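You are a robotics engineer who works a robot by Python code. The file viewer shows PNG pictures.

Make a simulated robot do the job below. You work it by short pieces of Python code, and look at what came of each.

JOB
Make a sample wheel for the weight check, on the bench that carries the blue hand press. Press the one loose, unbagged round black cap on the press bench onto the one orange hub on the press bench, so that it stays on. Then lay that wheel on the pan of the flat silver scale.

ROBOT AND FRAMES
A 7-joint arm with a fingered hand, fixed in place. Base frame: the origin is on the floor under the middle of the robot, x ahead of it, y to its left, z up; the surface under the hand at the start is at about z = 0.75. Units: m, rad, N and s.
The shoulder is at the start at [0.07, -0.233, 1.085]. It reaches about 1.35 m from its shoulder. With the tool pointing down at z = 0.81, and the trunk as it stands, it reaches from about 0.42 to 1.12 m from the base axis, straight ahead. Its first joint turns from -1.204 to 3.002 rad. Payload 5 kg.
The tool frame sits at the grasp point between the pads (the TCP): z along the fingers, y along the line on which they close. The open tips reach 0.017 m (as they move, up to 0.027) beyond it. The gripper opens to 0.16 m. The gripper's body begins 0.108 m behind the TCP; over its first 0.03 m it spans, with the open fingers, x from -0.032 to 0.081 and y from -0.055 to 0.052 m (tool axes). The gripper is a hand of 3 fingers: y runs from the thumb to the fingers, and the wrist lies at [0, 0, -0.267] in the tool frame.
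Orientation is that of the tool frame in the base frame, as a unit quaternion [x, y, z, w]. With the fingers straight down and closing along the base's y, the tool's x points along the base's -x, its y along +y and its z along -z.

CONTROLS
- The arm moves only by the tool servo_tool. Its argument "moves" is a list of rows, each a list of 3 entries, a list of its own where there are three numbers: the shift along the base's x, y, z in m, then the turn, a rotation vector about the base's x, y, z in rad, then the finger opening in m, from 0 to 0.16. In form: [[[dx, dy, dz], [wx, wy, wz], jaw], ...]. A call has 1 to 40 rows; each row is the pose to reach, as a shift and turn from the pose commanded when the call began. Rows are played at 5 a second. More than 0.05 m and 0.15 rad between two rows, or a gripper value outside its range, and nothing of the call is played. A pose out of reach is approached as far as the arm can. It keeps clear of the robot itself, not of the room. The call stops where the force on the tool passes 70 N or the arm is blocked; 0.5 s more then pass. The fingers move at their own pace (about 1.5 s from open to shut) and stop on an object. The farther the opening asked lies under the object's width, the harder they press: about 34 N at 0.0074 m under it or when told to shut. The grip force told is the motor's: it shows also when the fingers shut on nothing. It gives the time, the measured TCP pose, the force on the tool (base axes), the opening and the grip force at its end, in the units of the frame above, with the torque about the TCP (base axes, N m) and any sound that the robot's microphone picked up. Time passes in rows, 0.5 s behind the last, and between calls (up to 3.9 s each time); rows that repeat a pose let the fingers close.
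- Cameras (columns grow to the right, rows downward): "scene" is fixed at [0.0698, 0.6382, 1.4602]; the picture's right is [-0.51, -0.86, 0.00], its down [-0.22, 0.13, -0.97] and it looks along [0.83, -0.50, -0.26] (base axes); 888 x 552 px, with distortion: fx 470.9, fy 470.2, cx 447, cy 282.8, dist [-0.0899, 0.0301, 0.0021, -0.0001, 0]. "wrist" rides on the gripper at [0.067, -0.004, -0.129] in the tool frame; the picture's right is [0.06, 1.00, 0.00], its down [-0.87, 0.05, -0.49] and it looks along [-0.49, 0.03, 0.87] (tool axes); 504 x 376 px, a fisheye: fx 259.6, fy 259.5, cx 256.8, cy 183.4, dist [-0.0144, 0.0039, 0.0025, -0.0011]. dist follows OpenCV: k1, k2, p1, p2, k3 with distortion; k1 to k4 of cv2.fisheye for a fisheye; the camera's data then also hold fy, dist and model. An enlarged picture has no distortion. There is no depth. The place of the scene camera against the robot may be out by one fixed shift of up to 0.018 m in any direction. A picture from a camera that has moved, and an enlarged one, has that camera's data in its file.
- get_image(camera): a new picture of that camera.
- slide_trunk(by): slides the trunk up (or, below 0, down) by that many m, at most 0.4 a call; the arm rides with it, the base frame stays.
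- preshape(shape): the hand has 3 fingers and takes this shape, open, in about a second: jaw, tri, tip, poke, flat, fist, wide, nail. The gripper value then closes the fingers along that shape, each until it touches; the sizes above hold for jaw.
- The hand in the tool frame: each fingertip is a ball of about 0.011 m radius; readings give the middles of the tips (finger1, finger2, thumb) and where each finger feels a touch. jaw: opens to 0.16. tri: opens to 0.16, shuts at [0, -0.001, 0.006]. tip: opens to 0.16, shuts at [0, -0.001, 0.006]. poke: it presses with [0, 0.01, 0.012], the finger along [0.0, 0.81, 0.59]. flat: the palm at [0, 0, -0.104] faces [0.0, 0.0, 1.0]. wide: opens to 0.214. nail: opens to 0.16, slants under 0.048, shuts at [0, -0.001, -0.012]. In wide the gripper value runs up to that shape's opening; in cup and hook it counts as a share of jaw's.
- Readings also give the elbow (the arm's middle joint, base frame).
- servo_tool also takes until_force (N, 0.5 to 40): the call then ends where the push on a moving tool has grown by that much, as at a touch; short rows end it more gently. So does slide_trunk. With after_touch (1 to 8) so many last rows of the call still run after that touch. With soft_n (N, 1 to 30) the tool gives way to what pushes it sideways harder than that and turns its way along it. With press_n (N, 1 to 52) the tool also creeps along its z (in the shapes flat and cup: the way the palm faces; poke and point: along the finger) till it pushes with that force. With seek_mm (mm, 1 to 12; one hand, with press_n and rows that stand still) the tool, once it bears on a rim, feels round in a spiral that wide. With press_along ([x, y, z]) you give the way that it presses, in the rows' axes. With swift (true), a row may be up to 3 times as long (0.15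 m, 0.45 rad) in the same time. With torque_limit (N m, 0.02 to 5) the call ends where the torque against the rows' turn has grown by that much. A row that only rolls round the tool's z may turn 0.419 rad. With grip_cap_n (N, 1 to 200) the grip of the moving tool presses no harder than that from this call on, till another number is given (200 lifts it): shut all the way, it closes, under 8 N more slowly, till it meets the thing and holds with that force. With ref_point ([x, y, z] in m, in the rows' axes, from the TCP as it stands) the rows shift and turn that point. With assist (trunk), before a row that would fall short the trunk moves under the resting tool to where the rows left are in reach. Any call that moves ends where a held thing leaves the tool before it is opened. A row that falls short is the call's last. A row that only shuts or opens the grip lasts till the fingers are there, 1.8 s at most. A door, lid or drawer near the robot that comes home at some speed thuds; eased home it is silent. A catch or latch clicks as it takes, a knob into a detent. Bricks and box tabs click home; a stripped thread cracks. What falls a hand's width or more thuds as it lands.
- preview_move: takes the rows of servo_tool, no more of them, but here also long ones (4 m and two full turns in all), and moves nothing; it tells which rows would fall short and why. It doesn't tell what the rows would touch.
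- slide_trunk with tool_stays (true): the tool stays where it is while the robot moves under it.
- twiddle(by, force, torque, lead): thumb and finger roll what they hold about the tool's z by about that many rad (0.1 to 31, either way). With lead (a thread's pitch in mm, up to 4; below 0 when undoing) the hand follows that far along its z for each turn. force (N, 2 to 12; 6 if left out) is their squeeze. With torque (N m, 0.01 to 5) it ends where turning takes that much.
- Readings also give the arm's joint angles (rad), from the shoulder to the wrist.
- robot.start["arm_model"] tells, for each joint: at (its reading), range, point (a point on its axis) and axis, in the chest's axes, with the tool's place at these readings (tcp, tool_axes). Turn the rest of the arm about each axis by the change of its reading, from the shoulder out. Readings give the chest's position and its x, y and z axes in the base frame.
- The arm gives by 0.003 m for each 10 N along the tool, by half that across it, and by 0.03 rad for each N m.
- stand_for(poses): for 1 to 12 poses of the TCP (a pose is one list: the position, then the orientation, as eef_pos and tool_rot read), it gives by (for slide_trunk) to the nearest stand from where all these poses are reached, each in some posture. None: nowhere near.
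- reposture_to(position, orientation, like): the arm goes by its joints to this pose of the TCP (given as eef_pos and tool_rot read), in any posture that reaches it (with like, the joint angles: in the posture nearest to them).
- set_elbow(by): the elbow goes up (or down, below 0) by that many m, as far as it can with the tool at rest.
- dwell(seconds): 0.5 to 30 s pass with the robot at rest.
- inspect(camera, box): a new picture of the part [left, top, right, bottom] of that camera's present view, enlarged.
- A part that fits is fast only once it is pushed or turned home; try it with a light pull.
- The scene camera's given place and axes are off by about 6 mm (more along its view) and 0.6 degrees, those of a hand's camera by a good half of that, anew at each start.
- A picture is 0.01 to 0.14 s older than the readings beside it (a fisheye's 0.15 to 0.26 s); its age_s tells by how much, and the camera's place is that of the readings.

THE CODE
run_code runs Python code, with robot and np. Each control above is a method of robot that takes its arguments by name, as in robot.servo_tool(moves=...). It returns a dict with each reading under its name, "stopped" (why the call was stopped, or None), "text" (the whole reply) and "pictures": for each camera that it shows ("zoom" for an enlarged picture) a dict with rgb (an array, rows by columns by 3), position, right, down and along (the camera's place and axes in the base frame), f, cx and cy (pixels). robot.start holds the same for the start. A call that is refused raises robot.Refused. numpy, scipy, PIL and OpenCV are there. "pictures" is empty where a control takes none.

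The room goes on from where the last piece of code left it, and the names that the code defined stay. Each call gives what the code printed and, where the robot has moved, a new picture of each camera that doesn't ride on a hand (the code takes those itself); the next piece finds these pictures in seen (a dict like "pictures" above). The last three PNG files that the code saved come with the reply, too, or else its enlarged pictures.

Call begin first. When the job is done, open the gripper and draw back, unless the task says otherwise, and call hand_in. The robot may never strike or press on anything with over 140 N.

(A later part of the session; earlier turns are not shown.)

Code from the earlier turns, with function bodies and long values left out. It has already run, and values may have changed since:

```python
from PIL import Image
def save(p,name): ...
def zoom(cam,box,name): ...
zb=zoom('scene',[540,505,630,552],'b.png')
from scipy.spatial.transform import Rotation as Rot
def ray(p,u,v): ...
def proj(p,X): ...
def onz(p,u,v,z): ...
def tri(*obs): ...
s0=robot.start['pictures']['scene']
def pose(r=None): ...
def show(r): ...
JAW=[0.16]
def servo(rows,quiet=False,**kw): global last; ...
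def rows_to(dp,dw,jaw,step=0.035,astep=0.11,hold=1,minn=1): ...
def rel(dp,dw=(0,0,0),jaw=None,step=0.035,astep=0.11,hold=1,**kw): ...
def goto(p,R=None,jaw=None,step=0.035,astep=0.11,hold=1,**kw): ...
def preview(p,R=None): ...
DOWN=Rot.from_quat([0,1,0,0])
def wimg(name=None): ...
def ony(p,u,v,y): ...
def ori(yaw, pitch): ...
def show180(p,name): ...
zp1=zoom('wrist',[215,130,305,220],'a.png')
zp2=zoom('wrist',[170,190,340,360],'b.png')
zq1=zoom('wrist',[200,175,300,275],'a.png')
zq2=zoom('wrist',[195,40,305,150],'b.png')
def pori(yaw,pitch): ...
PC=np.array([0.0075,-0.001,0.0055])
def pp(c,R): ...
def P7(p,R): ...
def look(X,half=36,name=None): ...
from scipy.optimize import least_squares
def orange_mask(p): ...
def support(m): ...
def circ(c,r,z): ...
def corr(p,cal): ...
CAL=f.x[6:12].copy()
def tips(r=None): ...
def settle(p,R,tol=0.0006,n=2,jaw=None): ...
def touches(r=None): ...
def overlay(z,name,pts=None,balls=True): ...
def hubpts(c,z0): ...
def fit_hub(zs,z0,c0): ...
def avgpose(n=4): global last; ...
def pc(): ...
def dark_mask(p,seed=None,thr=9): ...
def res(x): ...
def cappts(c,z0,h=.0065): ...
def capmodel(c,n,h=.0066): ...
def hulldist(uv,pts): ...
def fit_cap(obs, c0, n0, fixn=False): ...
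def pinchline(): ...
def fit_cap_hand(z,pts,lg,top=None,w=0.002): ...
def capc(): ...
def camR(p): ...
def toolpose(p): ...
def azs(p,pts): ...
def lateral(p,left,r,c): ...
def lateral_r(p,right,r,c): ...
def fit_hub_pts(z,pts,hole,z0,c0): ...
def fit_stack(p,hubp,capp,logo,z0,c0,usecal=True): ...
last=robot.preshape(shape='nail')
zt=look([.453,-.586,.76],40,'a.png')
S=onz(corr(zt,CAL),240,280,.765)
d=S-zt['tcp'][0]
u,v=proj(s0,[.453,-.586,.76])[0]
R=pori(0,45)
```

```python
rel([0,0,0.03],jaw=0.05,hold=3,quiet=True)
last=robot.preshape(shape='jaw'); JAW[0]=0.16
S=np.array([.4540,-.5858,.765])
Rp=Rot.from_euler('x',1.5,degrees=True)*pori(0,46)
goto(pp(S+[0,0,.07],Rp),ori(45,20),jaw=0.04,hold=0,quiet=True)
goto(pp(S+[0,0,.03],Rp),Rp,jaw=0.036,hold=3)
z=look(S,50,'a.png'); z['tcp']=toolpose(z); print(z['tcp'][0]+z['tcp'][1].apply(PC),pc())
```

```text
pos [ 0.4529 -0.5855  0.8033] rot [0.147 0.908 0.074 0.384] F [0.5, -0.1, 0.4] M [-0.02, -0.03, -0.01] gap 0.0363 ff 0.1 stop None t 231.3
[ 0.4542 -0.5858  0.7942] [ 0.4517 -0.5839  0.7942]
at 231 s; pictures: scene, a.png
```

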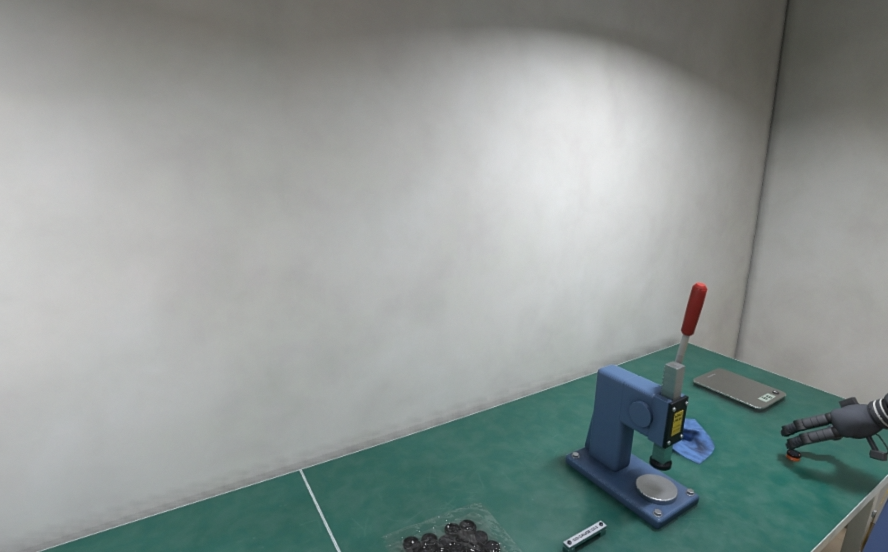

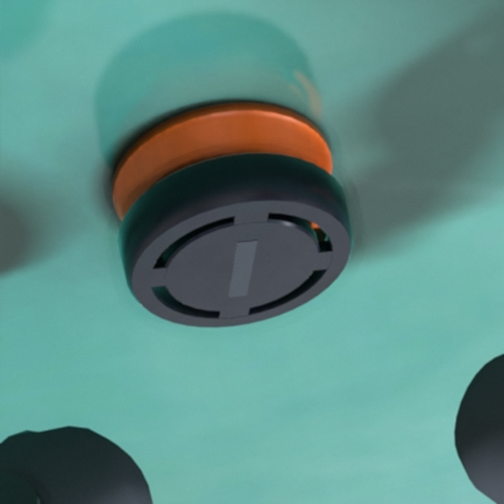

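```python
x,e=fit_stack(z,[(112,197),(333,160),(240,103),(160,126)],[(122,250),(352,232),(205,327),(300,302),(337,273),(140,303)],(243,269),.75,S); print(x,e)
pcz=z['tcp'][0]+z['tcp'][1].apply(PC); d=x[:3]-pcz; print(d)
rel([d[0],d[1],-0.021],step=0.007,jaw=0.032,hold=1)
rel([0,0,-0.012],step=0.001,hold=0,until_force=2.2)
print(tips(),touches())
servo([[[0,0,0],[0,0,0],g] for g in (0.029,0.026,0.023,0.02,0.017,0.017,0.017)],grip_cap_n=4)
print(last['fingertips'],last.get('touch'))
z=look(S,50,'a.png')
rel([0,0,0.02],step=0.003,hold=2)
print(last['fingertips'],last.get('touch'))
z=look(S+[0,0,.008],55,'b.png')
```

```text
[ 0.4544 -0.5876  0.7489  0.015   0.0175  0.0378] 1.0192844987732075
[ 0.0002 -0.0018 -0.0453]
pos [ 0.4544 -0.5879  0.7831] rot [0.147 0.909 0.075 0.384] F [0.1, 0.2, -1.0] M [-0.01, -0.02, -0.03] gap 0.0322 ff 0.1 stop None t 232.5
pos [ 0.4541 -0.5877  0.7745] rot [0.147 0.909 0.074 0.384] F [0.4, -0.7, -0.6] M [0.02, -0.01, -0.03] gap 0.0323 ff 0.2 stop stopped in row 10: the force on the tool changed by as much as was asked; the commanded pose now lies on the row's line, as far along as the tool got t 234.9
[[ 0.454  -0.5568  0.7672]
 [ 0.4743 -0.5668  0.7867]
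 [ 0.4522 -0.6141  0.7643]] []
pos [ 0.4544 -0.5872  0.7742] rot [0.147 0.909 0.075 0.384] F [0.8, 0.3, 1.3] M [0.01, -0.02, 0.01] gap 0.0245 ff 2.8 stop None t 237.2
[[0.015, 0.023, 0.0056], [-0.0154, 0.0205, 0.0059], [0.0003, -0.0218, 0.0034]] [[0.0136, 0.0159, 0.0078], None, [0.0045, -0.0134, 0.0067]]
pos [ 0.453  -0.5883  0.797 ] rot [0.147 0.909 0.074 0.384] F [-0.5, -0.2, -0.4] M [0.05, 0.03, -0.02] gap 0.0236 ff 3.5 stop None t 239.1
[[0.015, 0.023, 0.0056], [-0.0154, 0.0205, 0.0059], [0.0005, -0.0214, 0.0036]] [[0.0146, 0.0157, 0.0096], None, [0.0038, -0.0117, 0.0071]]
at 239 s; pictures: scene, a.png, b.png
```

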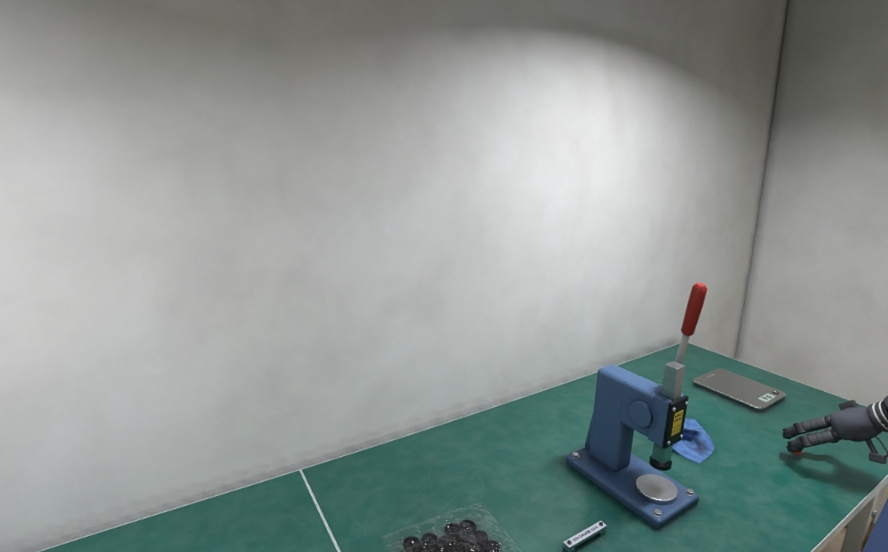

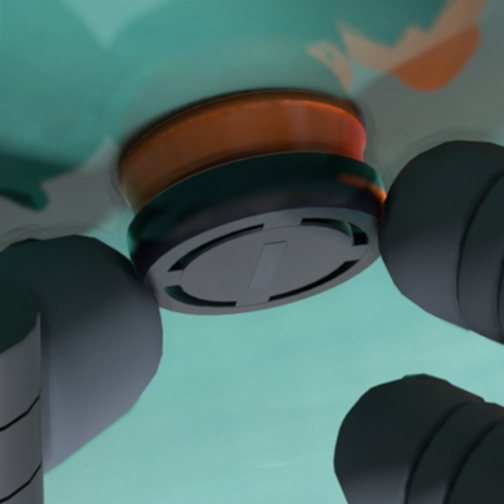

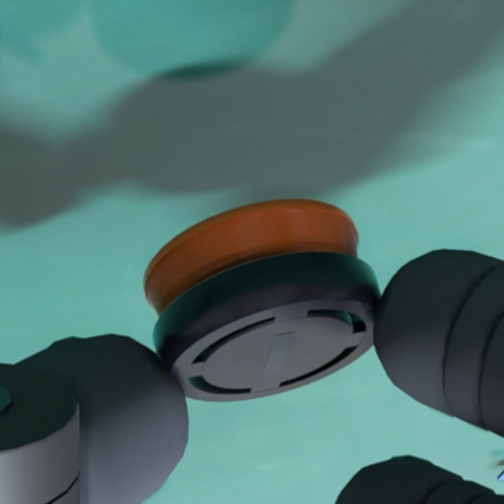

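```python
za_=z
last=robot.dwell(seconds=5); show(last); print(last['fingertips'],last.get('touch'))
z=look(S+[0,0,.008],55,'a.png')
Image.fromarray(np.hstack([za_['rgb'],z['rgb']])).save('b.png')
```

```text
pos [ 0.453  -0.5883  0.7968] rot [0.147 0.909 0.074 0.384] F [0.7, -0.3, -0.8] M [0.03, 0.0, 0.02] gap 0.0236 ff 4.1 stop None t 244.1
[[0.015, 0.023, 0.0056], [-0.0154, 0.0205, 0.0059], [0.0005, -0.0214, 0.0036]] [[0.0152, 0.0165, 0.0088], None, [0.0048, -0.0122, 0.0066]]
at 244 s; pictures: scene, a.png, b.png
```

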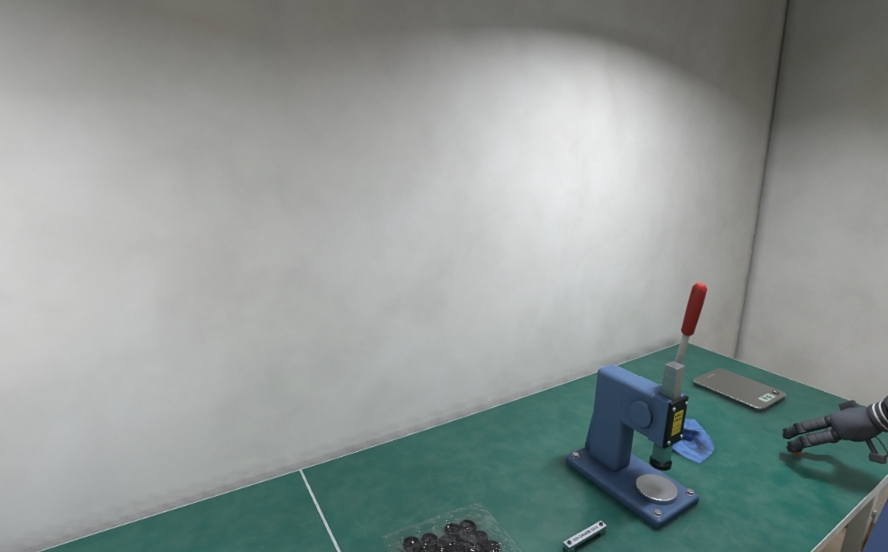

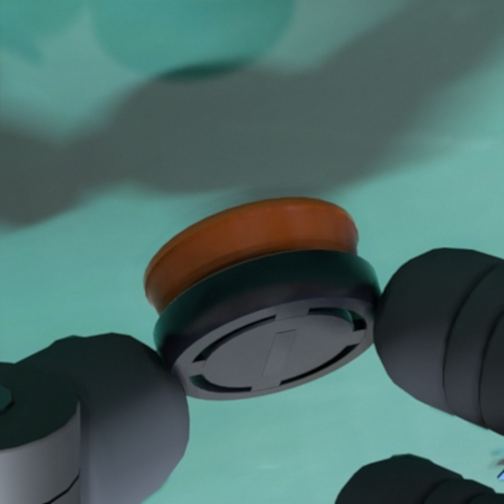

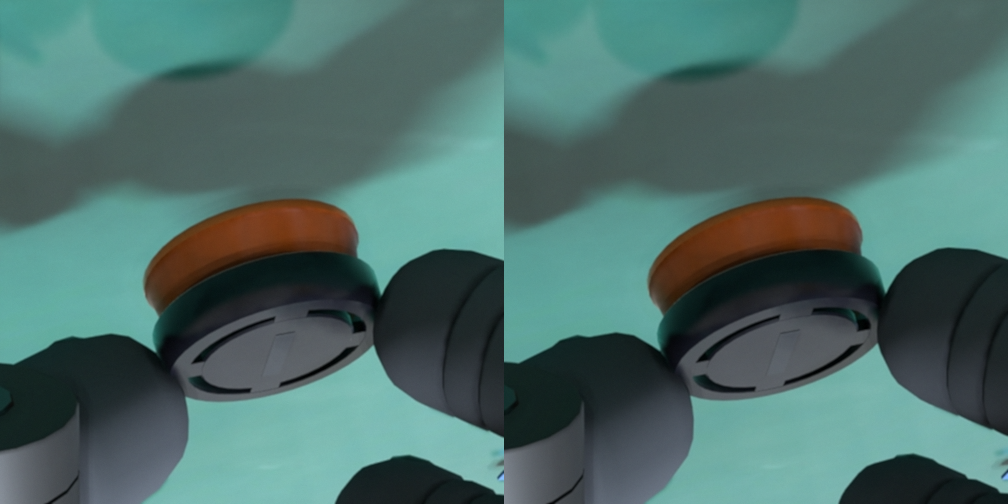

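```python
rel([0,0,0.012],step=0.004,hold=0,quiet=True)
last=robot.slide_trunk(by=0.12,tool_stays=True); show(last); print(last['joint angles'],last['elbow'])
Rp=pose()[1]
rows=rows_to(pp([.45,-.169,.81],Rp)-pose()[0],[0,0,0],JAW[0],0.05,0.15,0)
rows+= [[rows[-1][0]+[0.05,0,0],[0,0,0],JAW[0]],[rows[-1][0]+[0.1,0,-0.01],[0,0,0],JAW[0]]]
print(robot.preview_move(moves=[[[float(x) for x in a],[float(x) for x in b],float(c)] for a,b,c in rows])['text'])
```

```text
pos [ 0.4544 -0.5887  0.8065] rot [0.145 0.91  0.071 0.383] F [0.4, -0.5, 0.3] M [-0.01, 0.01, 0.0] gap 0.0172 ff 3.7 stop the held thing left the tool; the commanded pose is now the measured one t 247.8
[0.284, 1.623, -1.541, 2.122, 0.536, -0.422, 0.075] [0.0727, -0.7944, 1.4183]
every row is in reach
fingertips at the last pose, as now bent (base frame): [[0.55, -0.146, 0.799], [0.569, -0.157, 0.819], [0.55, -0.187, 0.801]]
at 248 s; pictures: scene
```

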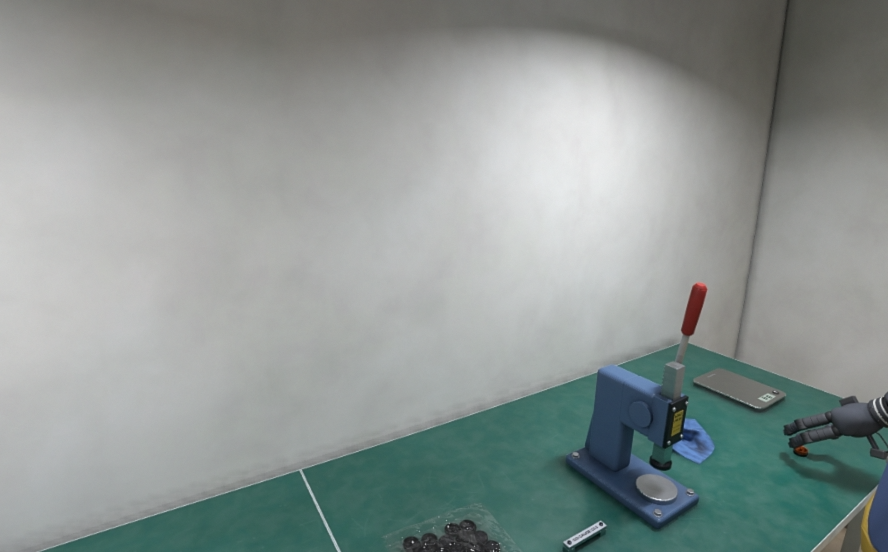

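```python
print(last['text'])
wimg('a.png')
zoom('scene',[775,435,825,466],'b.png');
z=look(onz(s0,800,451,.757)+[0.003,0.005,0],55,'c.png')
```

```text
time_s: 247.8
eef_pos: [0.4544, -0.5887, 0.8065]
tool_rot: [0.145, 0.91, 0.071, 0.383]
wrist_force: [0.4, -0.5, 0.3]
moment: [-0.01, 0.01, 0.0]
finger_gap: 0.0172
finger_force: 3.7
shape: jaw
fingertips: [[0.015, 0.0198, 0.0058], [-0.0148, 0.0189, 0.0063], [-0.0002, -0.0182, 0.0042]]
joint angles: [0.284, 1.623, -1.541, 2.122, 0.536, -0.422, 0.075]
elbow: [0.0727, -0.7944, 1.4183]
trunk travel left (down, up): [-0.818, 0.122]
chest position: [0.0018, -0.0079, 1.428]
chest axes: [[1.0, 0.0, -0.0012], [0.0, 1.0, 0.0063], [0.0012, -0.0063, 1.0]]
stopped: the held thing left the tool; the commanded pose is now the measured one
at 248 s; pictures: a.png, b.png, c.png
```

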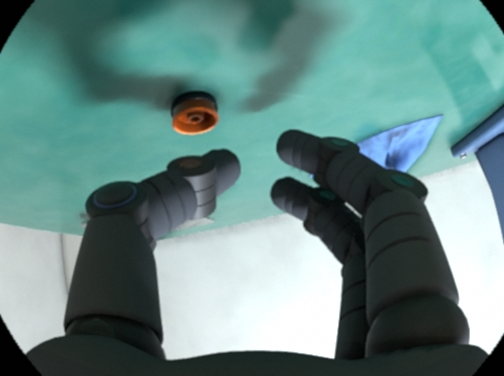

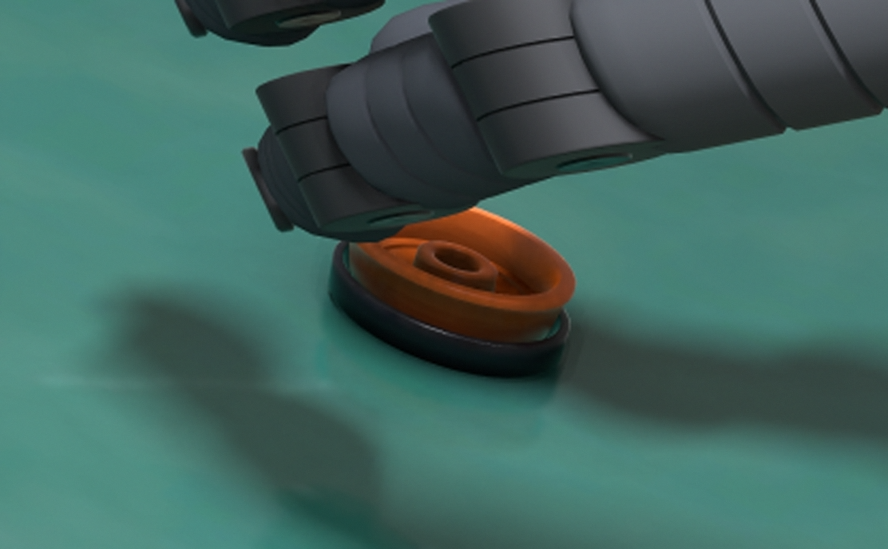

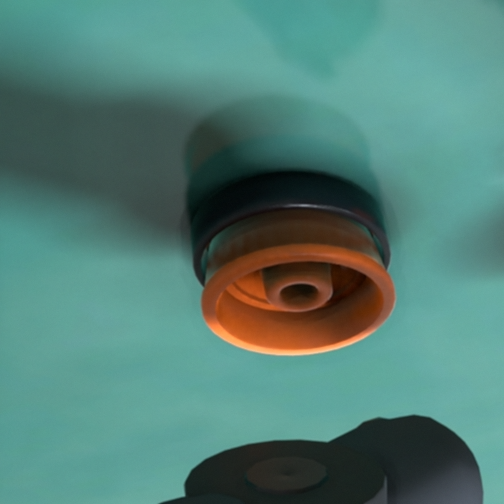

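```python
W=onz(corr(z,CAL),298,298,.7645); print(W)
rel([0,0,0.03],jaw=0.04,hold=1,quiet=True,grip_cap_n=200)
last=robot.preshape(shape='nail'); JAW[0]=0.16
goto([W[0],W[1],0.80],DOWN,jaw=0.04,hold=4)
zt=look(W,45,'a.png'); zt['tcp']=toolpose(zt); print(zt['tcp'][0])
```

```text
[ 0.4507 -0.6181  0.7645]
pos [ 0.4515 -0.6166  0.8007] rot [-0.001  1.     0.     0.002] F [0.2, 0.4, 0.8] M [-0.03, -0.02, -0.02] gap 0.0388 ff 0.0 stop None t 252.5
[ 0.4527 -0.6169  0.7998]
at 252 s; pictures: scene, a.png
```

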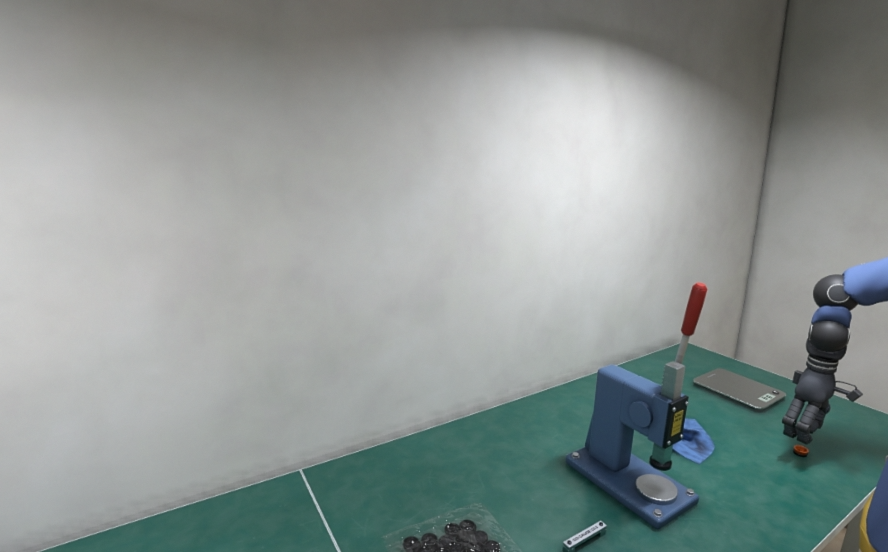

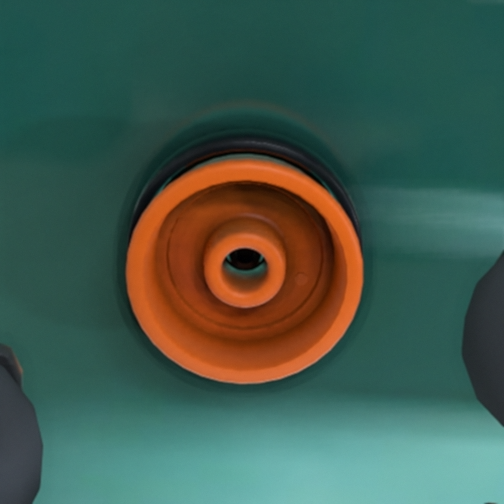

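```python
W=onz(corr(zt,CAL),244.5,270,.764); print(W)
d=W-zt['tcp'][0]
rel([d[0],d[1]+0.0018,-0.04],step=0.01,hold=1)
rel([0,0,-0.016],step=0.002,hold=0,until_force=2.5)
servo([[[0,0,0],[0,0,0],JAW[0]]]*3,press_n=2)
servo([[[0,0,0],[0,0,0],0.0]]*6,grip_cap_n=5,press_n=2)
print(last['fingertips'],last.get('touch'))
look(W,60,'a.png')
rel([0,0,0.016],step=0.004,hold=2)
print(last['fingertips'],last.get('touch'))
zg=look(W+[0,0,.012],60,'b.png')
u,v=proj(s0,pose()[0])[0]
zoom('scene',[u-35,v-25,min(888,u+35),v+20],'c.png');
```

```text
[ 0.4517 -0.6187  0.764 ]
pos [ 0.4495 -0.6186  0.7602] rot [-0.001  1.     0.002  0.   ] F [0.3, -0.4, -0.2] M [-0.01, 0.01, -0.03] gap 0.039 ff 0.0 stop None t 253.9
pos [ 0.45   -0.6172  0.7491] rot [-0.001  1.     0.001  0.   ] F [-0.1, -0.9, -0.1] M [0.02, 0.02, 0.01] gap 0.0391 ff 0.1 stop stopped in row 8: the force on the tool changed by as much as was asked; the commanded pose now lies on the row's line, as far along as the tool got t 256.0
pos [ 0.4501 -0.6175  0.7487] rot [-0.001  1.     0.001  0.   ] F [-0.3, 1.1, 3.9] M [0.02, 0.01, 0.01] gap 0.0392 ff 0.1 stop None t 257.0
pos [ 0.4497 -0.6172  0.7492] rot [-0.001  1.     0.001  0.   ] F [0.5, 0.2, 1.1] M [0.0, -0.01, -0.01] gap 0.0208 ff 5.3 stop None t 258.7
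[[0.0154, 0.017, -0.0121], [-0.0147, 0.0205, -0.0114], [0.0, -0.0247, -0.014]] [[0.009, 0.0103, -0.0092], [-0.0113, 0.0151, -0.0049], [-0.0015, -0.0157, -0.0097]]
pos [ 0.4491 -0.6183  0.7637] rot [0.    1.    0.001 0.   ] F [-0.3, -0.5, 0.3] M [-0.01, 0.0, 0.03] gap 0.0196 ff 3.3 stop None t 260.0
[[0.0154, 0.017, -0.0121], [-0.0147, 0.0205, -0.0114], [0.0, -0.0243, -0.0132]] [[0.0086, 0.0104, -0.0071], [-0.0108, 0.0135, -0.0059], [-0.0018, -0.0143, -0.0109]]
at 260 s; pictures: scene, a.png, b.png, c.png
```

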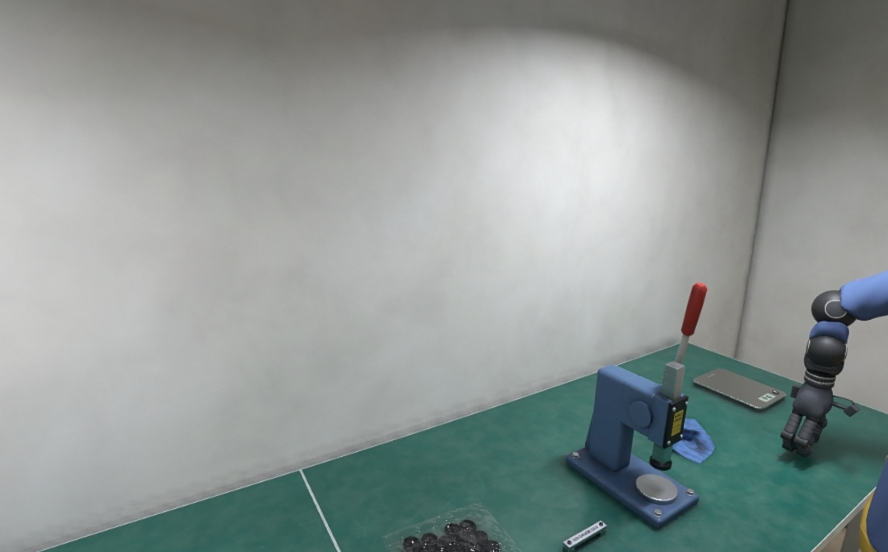

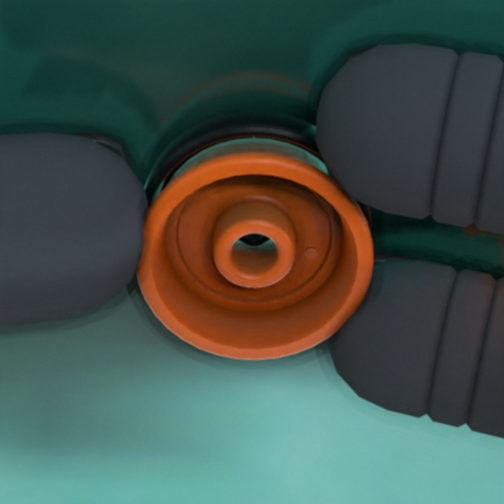

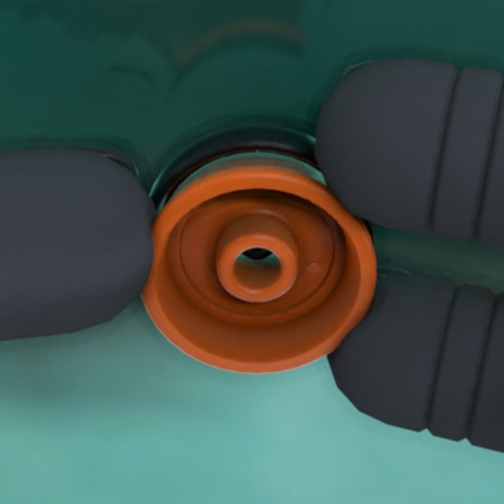

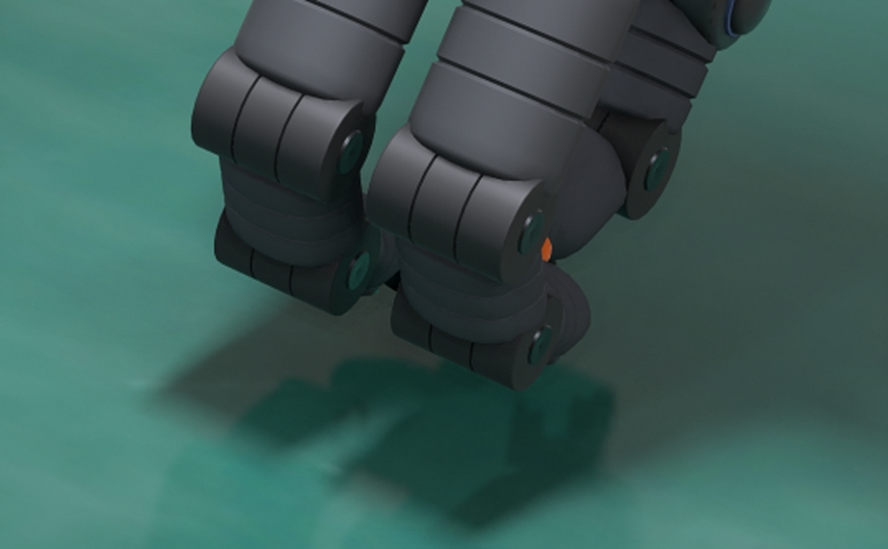

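```python
R35=ori(0,35)
goto([0.45,-0.38,0.78],DOWN,step=0.015,hold=0)
print(last['fingertips'],last.get('touch'))
preview([0.45,-0.169,0.815],R35)
goto([0.45,-0.30,0.805],R35,step=0.015,astep=0.06,hold=0)
goto([0.46,-0.169,0.812],R35,step=0.015,astep=0.06,hold=3)
print(last['fingertips'],last.get('touch'),last['joint angles'],last['elbow'])
wa=wimg('a.png')
zA=look([.549,-.169,.80],80,'b.png')
zoom('scene',[620,400,780,530],'c.png');
```

```text
pos [ 0.4499 -0.3812  0.7792] rot [0.    1.    0.    0.001] F [0.7, -0.1, 0.3] M [0.02, -0.02, -0.02] gap 0.0196 ff 3.5 stop None t 263.5
[[0.0154, 0.017, -0.0121], [-0.0147, 0.0205, -0.0114], [0.0, -0.0243, -0.0132]] [[0.0098, 0.0101, -0.0071], [-0.0108, 0.0141, -0.0053], [-0.0023, -0.0141, -0.0093]]
would fall short: row 5 (row 5: joint 3, 5 at its end (1 is at the shoulder); short by 0.012 m and 0.035 rad; another posture of the arm reaches the last pose; with assist the robot looks for a place from which the rows are in reach)
fingertips at the last pose, as now bent (base frame): [[0.432, -0.15, 0.818], [0.456, -0.146, 0.835], [0.443, -0.191, 0.827]]
pos [ 0.451 -0.298  0.806] rot [0.002 0.955 0.001 0.297] F [0.7, -0.9, 0.0] M [0.05, 0.03, 0.01] gap 0.0193 ff 4.5 stop None t 266.4
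pos [ 0.4588 -0.1697  0.811 ] rot [-0.001  0.953 -0.001  0.302] F [0.5, 0.4, 0.4] M [0.02, -0.01, 0.0] gap 0.0195 ff 5.0 stop None t 269.2
[[0.0154, 0.017, -0.0121], [-0.0147, 0.0205, -0.0114], [0.0001, -0.0234, -0.0133]] [[0.0091, 0.0109, -0.0065], [-0.0102, 0.0156, -0.0048], [-0.0025, -0.015, -0.0095]] [-0.143, 0.538, -0.949, 2.377, 1.473, -1.216, -2.032] [0.0196, -0.492, 0.9355]
at 269 s; pictures: scene, a.png, b.png, c.png
```

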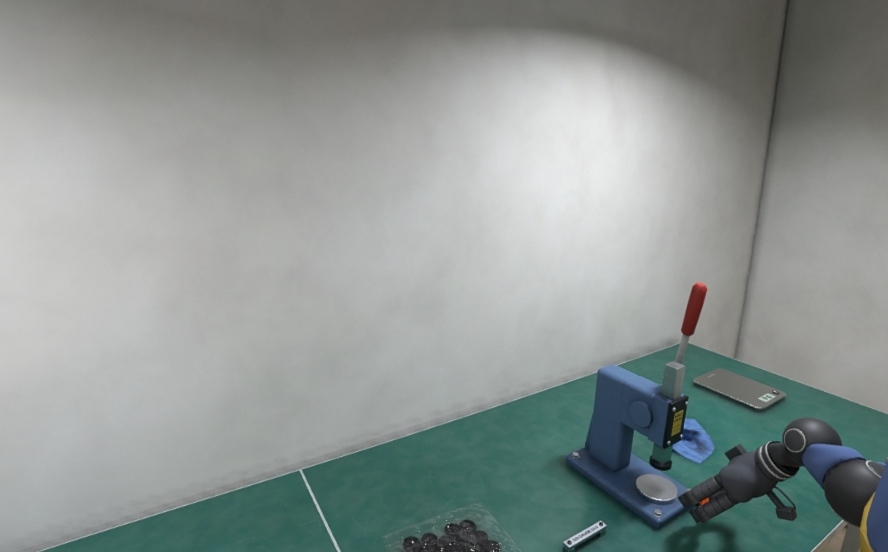

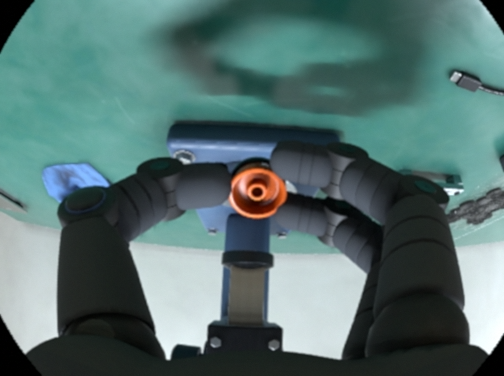

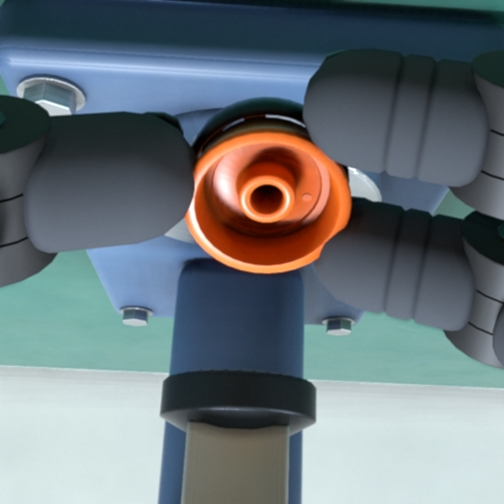

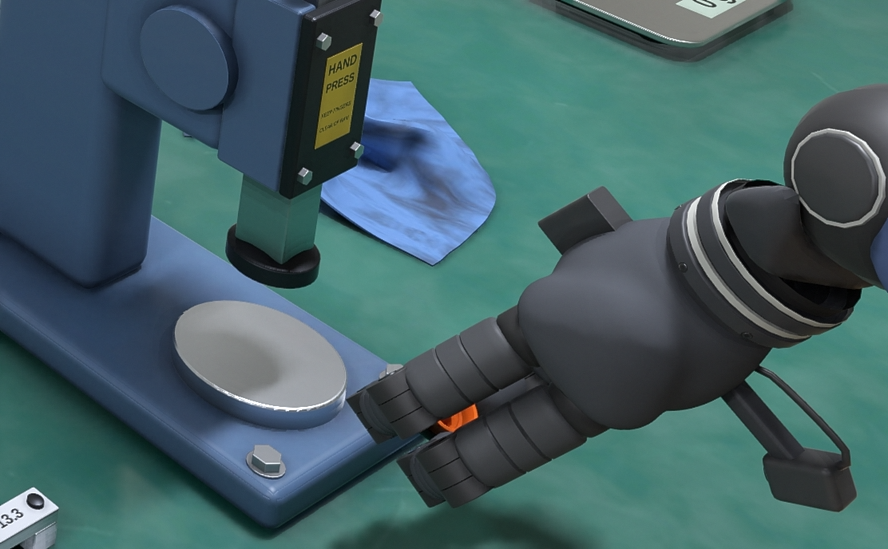

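```python
for p_ in (zp1,zp2,zq1,zq2,zA): p_['tcp']=toolpose(p_)
def cyl(c,r,z0,z1): return np.vstack([circ(c,r,z0),circ(c,r,z1)])
def res(x):
    M=cyl(x,x[3],x[2],x[2]+.01)
    return np.concatenate([hulldist(proj(corr(zA,CAL),M),[(161,390),(316,398),(240,371),(190,374),(290,378)]),
      hulldist(proj(corr(zp1,CAL),M),[(186,372),(323,378),(255,336),(210,343),(300,346)]),
      hulldist(proj(corr(zq2,CAL),M),[(303,92),(398,92),(350,52),(320,59),(382,61)])])
f=least_squares(res,[.549,-.169,.843,.023],x_scale=.001); print('foot',f.x,np.abs(f.fun).max()); FOOT=f.x.copy()
print('anvil',onz(corr(zp1,CAL),260,205,.786),onz(corr(zp1,CAL),260,205,.785),onz(corr(zp1,CAL),260,205,.784))
print('bolt',tri((corr(zA,CAL),50,103),(corr(zp1,CAL),352,93)))
print('plate bolts',tri((corr(dict(wa,tcp=toolpose(wa)),CAL),215,343),(corr(zq2,CAL),381,213)))
preview([0.538,-0.169,0.802],R35)
```

```text
foot [ 0.549  -0.1689  0.8431  0.0213] 6.40751865555427
anvil [ 0.5484 -0.1673  0.786 ] [ 0.549  -0.1656  0.785 ] [ 0.5495 -0.1639  0.784 ]
bolt (array([ 0.5043, -0.2231,  0.782 ]), [0.0015, 0.0015])
plate bolts (array([ 0.5286, -0.1903,  0.9148]), [0.001, 0.001])
every row is in reach
fingertips at the last pose, as now bent (base frame): [[0.52, -0.151, 0.804], [0.544, -0.147, 0.822], [0.532, -0.191, 0.814]]
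at 269 s; pictures: scene
```

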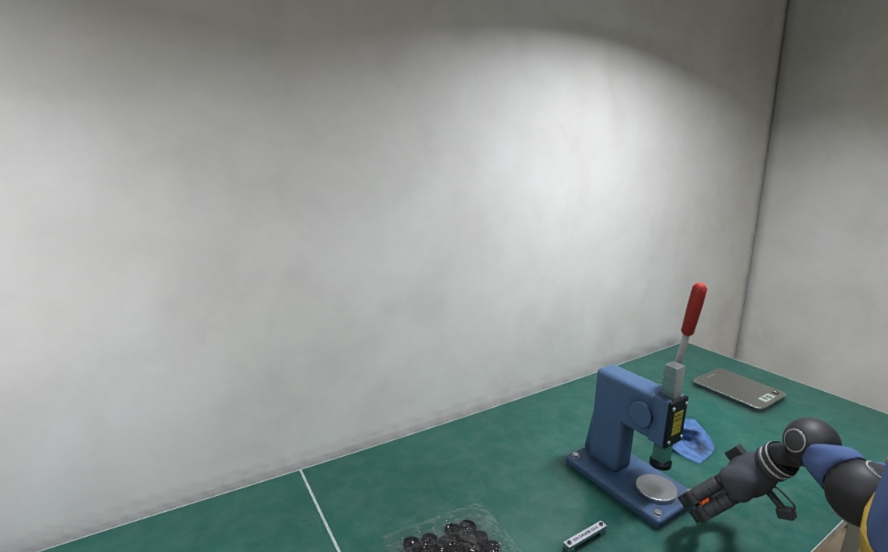

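```python
zsA=zoom('scene',[620,400,780,530],'c.png')
p0,R0=pose()
for uv in [(540,224),(557,257),(585,192)]:
    X=ony(zsA,*uv,-0.16); print(X-p0,R0.inv().apply(X-p0))
goto([0.515,-0.1685,0.805],R35,step=0.008,hold=1,until_force=4)
zoom('scene',[620,400,780,530],'a.png'); wimg('b.png');
```

```text
[-0.036   0.0097  0.1363] [-0.0491  0.0094 -0.1321]
[-0.0452  0.0097  0.1249] [-0.035   0.0094 -0.1282]
[-0.0513  0.0097  0.1619] [-0.0514  0.0094 -0.1619]
pos [ 0.5163 -0.1666  0.8073] rot [-0.001  0.953  0.     0.303] F [0.1, 0.7, -0.6] M [0.03, -0.02, 0.02] gap 0.0195 ff 5.1 stop None t 272.7
at 273 s; pictures: scene, c.png, a.png, b.png
```

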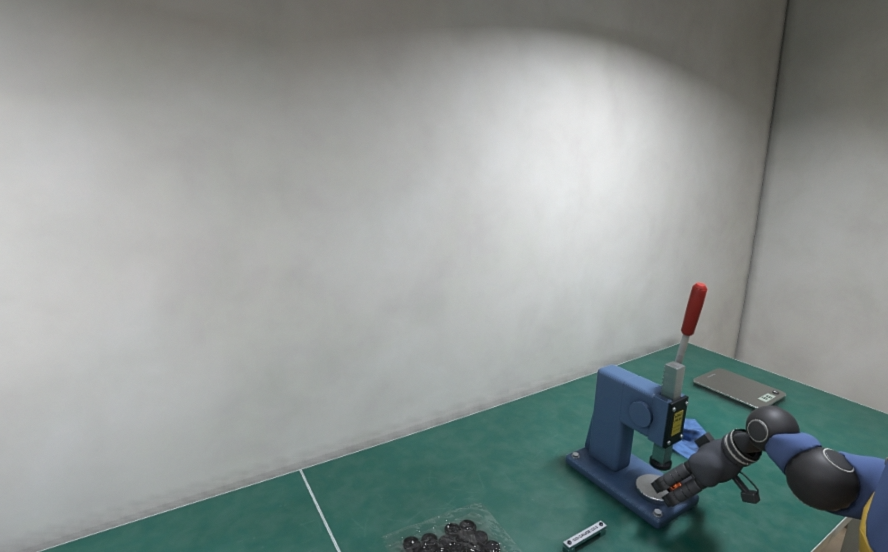

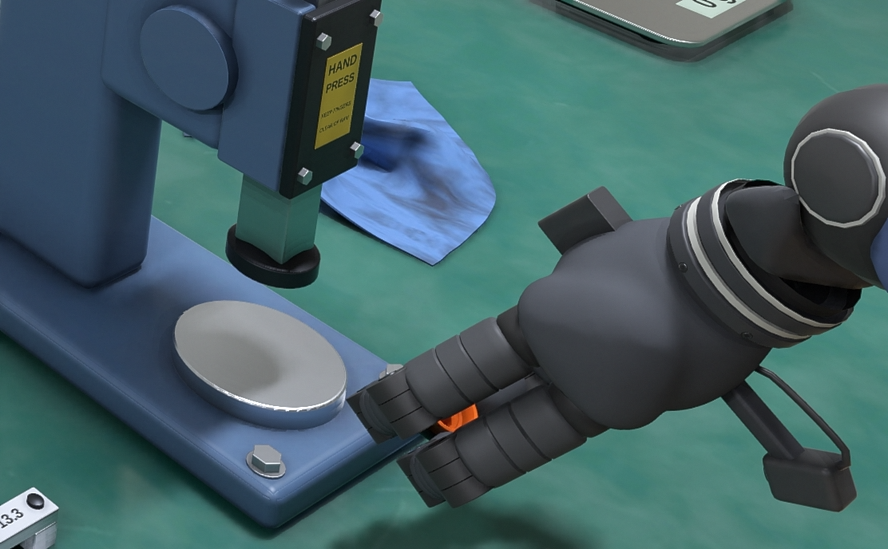

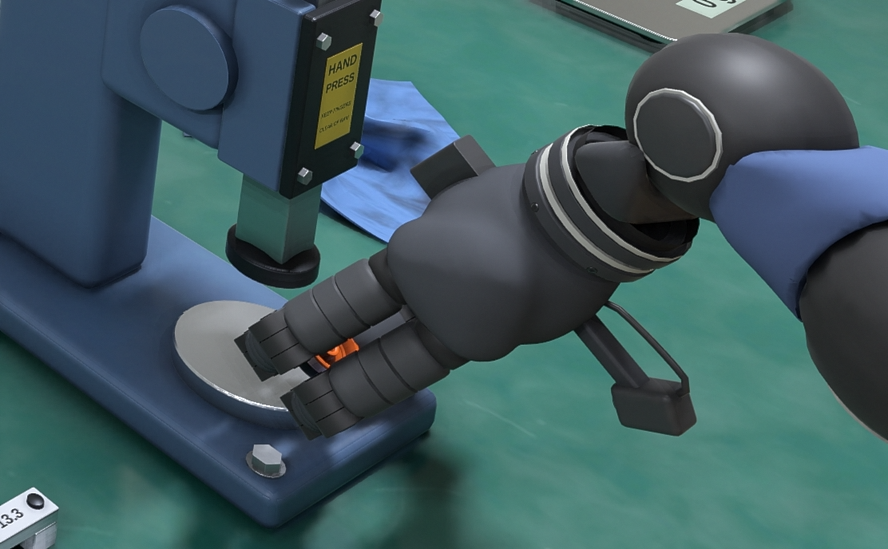

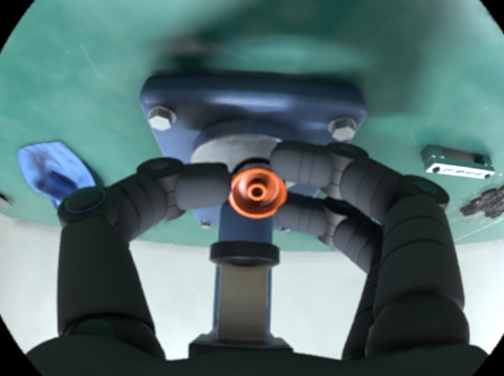

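```python
R31=ori(0,31)
goto([0.5455,-0.1672,0.8035],R31,step=0.004,astep=0.02,hold=1,until_force=4)
zoom('scene',[620,400,780,530],'a.png')
rel([0,0,-0.012],step=0.001,hold=0,until_force=2.2)
print(touches(),tips())
zoom('scene',[625,450,705,510],'b.png'); look([.549,-.169,.79],80,'c.png');
```

```text
pos [ 0.5458 -0.1686  0.8022] rot [-0.001  0.964  0.001  0.266] F [0.6, -0.3, 0.5] M [0.0, -0.01, 0.01] gap 0.0195 ff 5.2 stop None t 274.7
pos [ 0.546  -0.1685  0.7952] rot [-0.001  0.964  0.001  0.266] F [-0.5, 0.3, 1.3] M [0.0, 0.04, -0.04] gap 0.0187 ff 5.0 stop stopped in row 10: the force on the tool changed by as much as was asked; the commanded pose now lies on the row's line, as far along as the tool got t 277.1
[array([ 0.5335, -0.1605,  0.7917]), array([ 0.5526, -0.1551,  0.8034]), array([ 0.5432, -0.1821,  0.8049])] [[ 0.5264 -0.1516  0.7986]
 [ 0.553  -0.1476  0.8128]
 [ 0.5392 -0.1919  0.8065]]
at 277 s; pictures: scene, a.png, b.png, c.png
```

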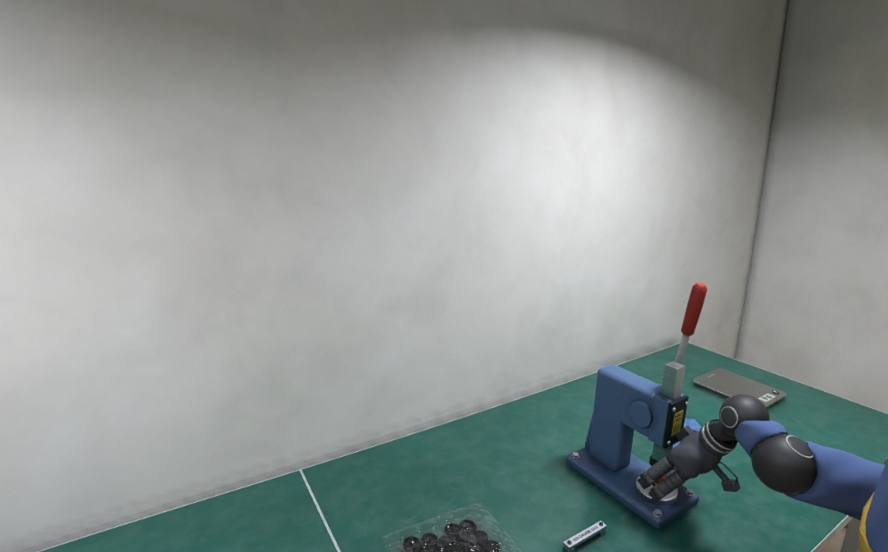

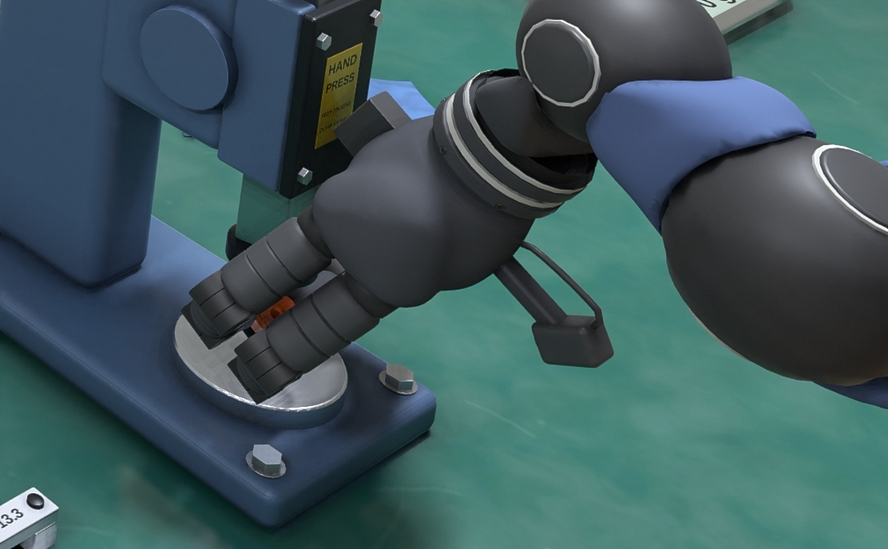

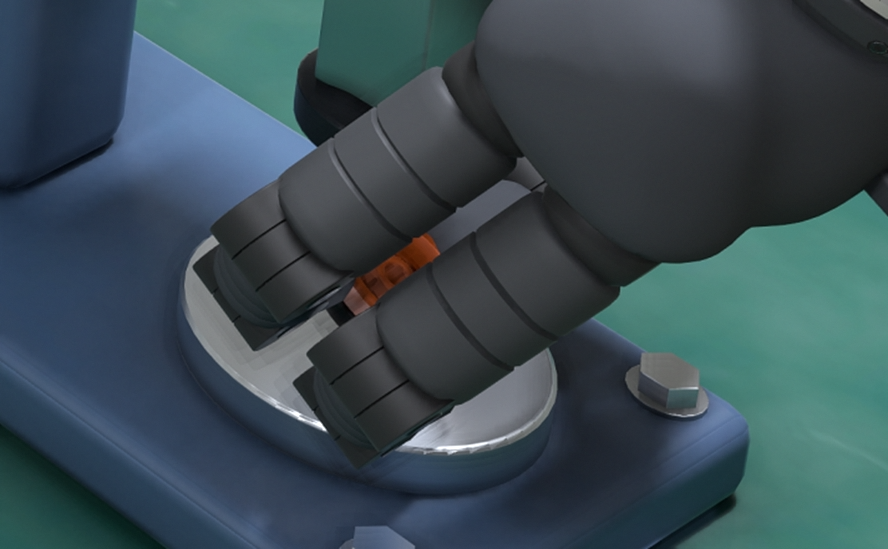

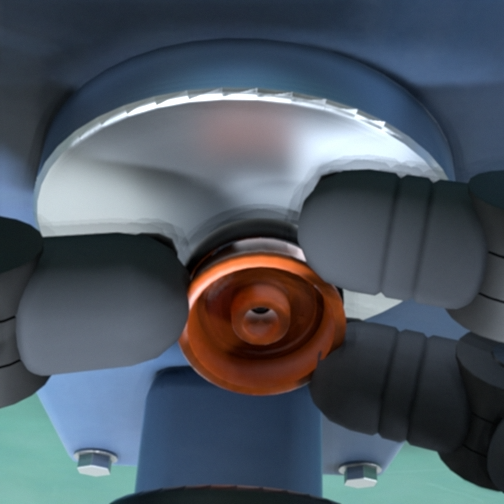

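```python
servo([[[0,0,0.0004],[0,0,0],0.0]]*2+[[[0,0,0.0004],[0,0,0],g] for g in (0.024,0.024,0.028,0.028,0.034,0.034,0.04,0.04)])
print(touches())
zoom('scene',[625,450,705,510],'b.png'); zB=look([.549,-.169,.79],80,'c.png');
```

```text
pos [ 0.5458 -0.1671  0.796 ] rot [-0.001  0.964  0.001  0.266] F [-0.8, -0.3, 1.4] M [0.04, 0.06, 0.01] gap 0.0394 ff 0.0 stop None t 280.4
[array([ 0.5271, -0.1426,  0.7856]), None, None]
at 280 s; pictures: scene, b.png, c.png
```

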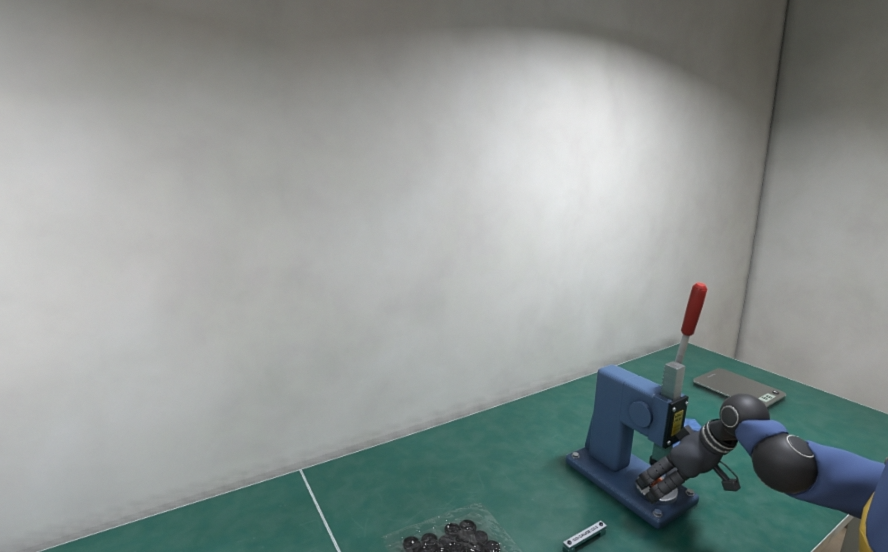

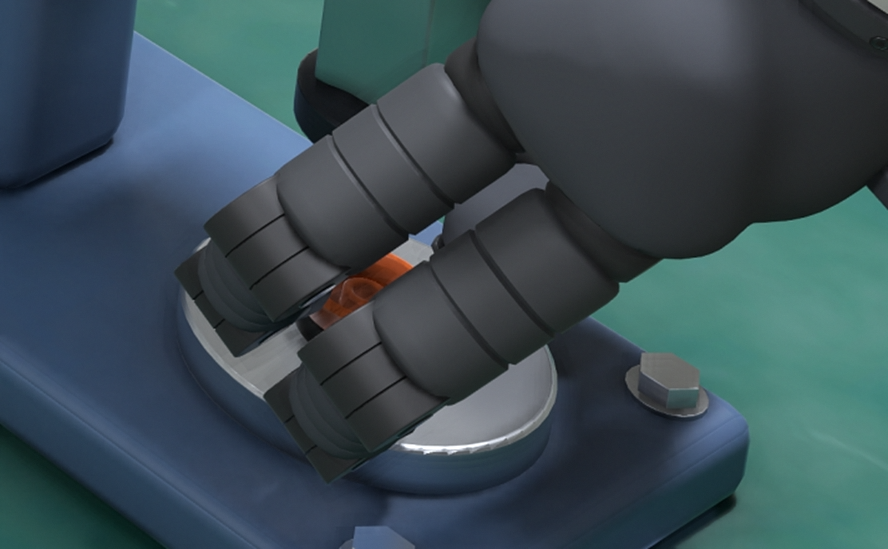

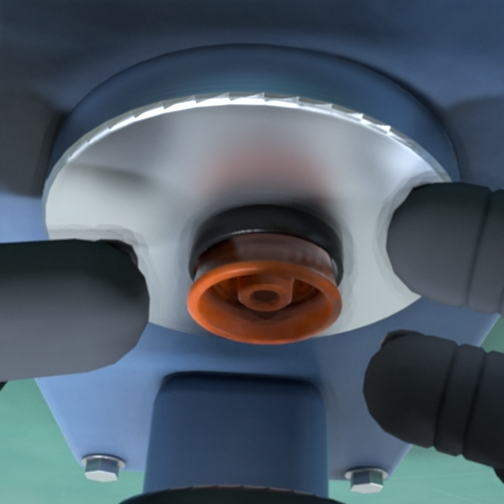

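```python
rel([0,0,0.006],step=0.003,hold=0,quiet=True)
rel([-0.075,0,0.008],step=0.008,hold=2)
zC=look([.549,-.169,.795],50,'a.png'); zC['tcp']=toolpose(zC)
zsC=zoom('scene',[628,466,688,506],'b.png')
zB['tcp']=toolpose(zB)
```

```text
pos [ 0.4695 -0.1695  0.809 ] rot [-0.001  0.964  0.     0.266] F [-0.7, 0.2, 0.4] M [0.0, 0.02, 0.01] gap 0.0397 ff 0.0 stop None t 284.9
at 285 s; pictures: scene, a.png, b.png
```

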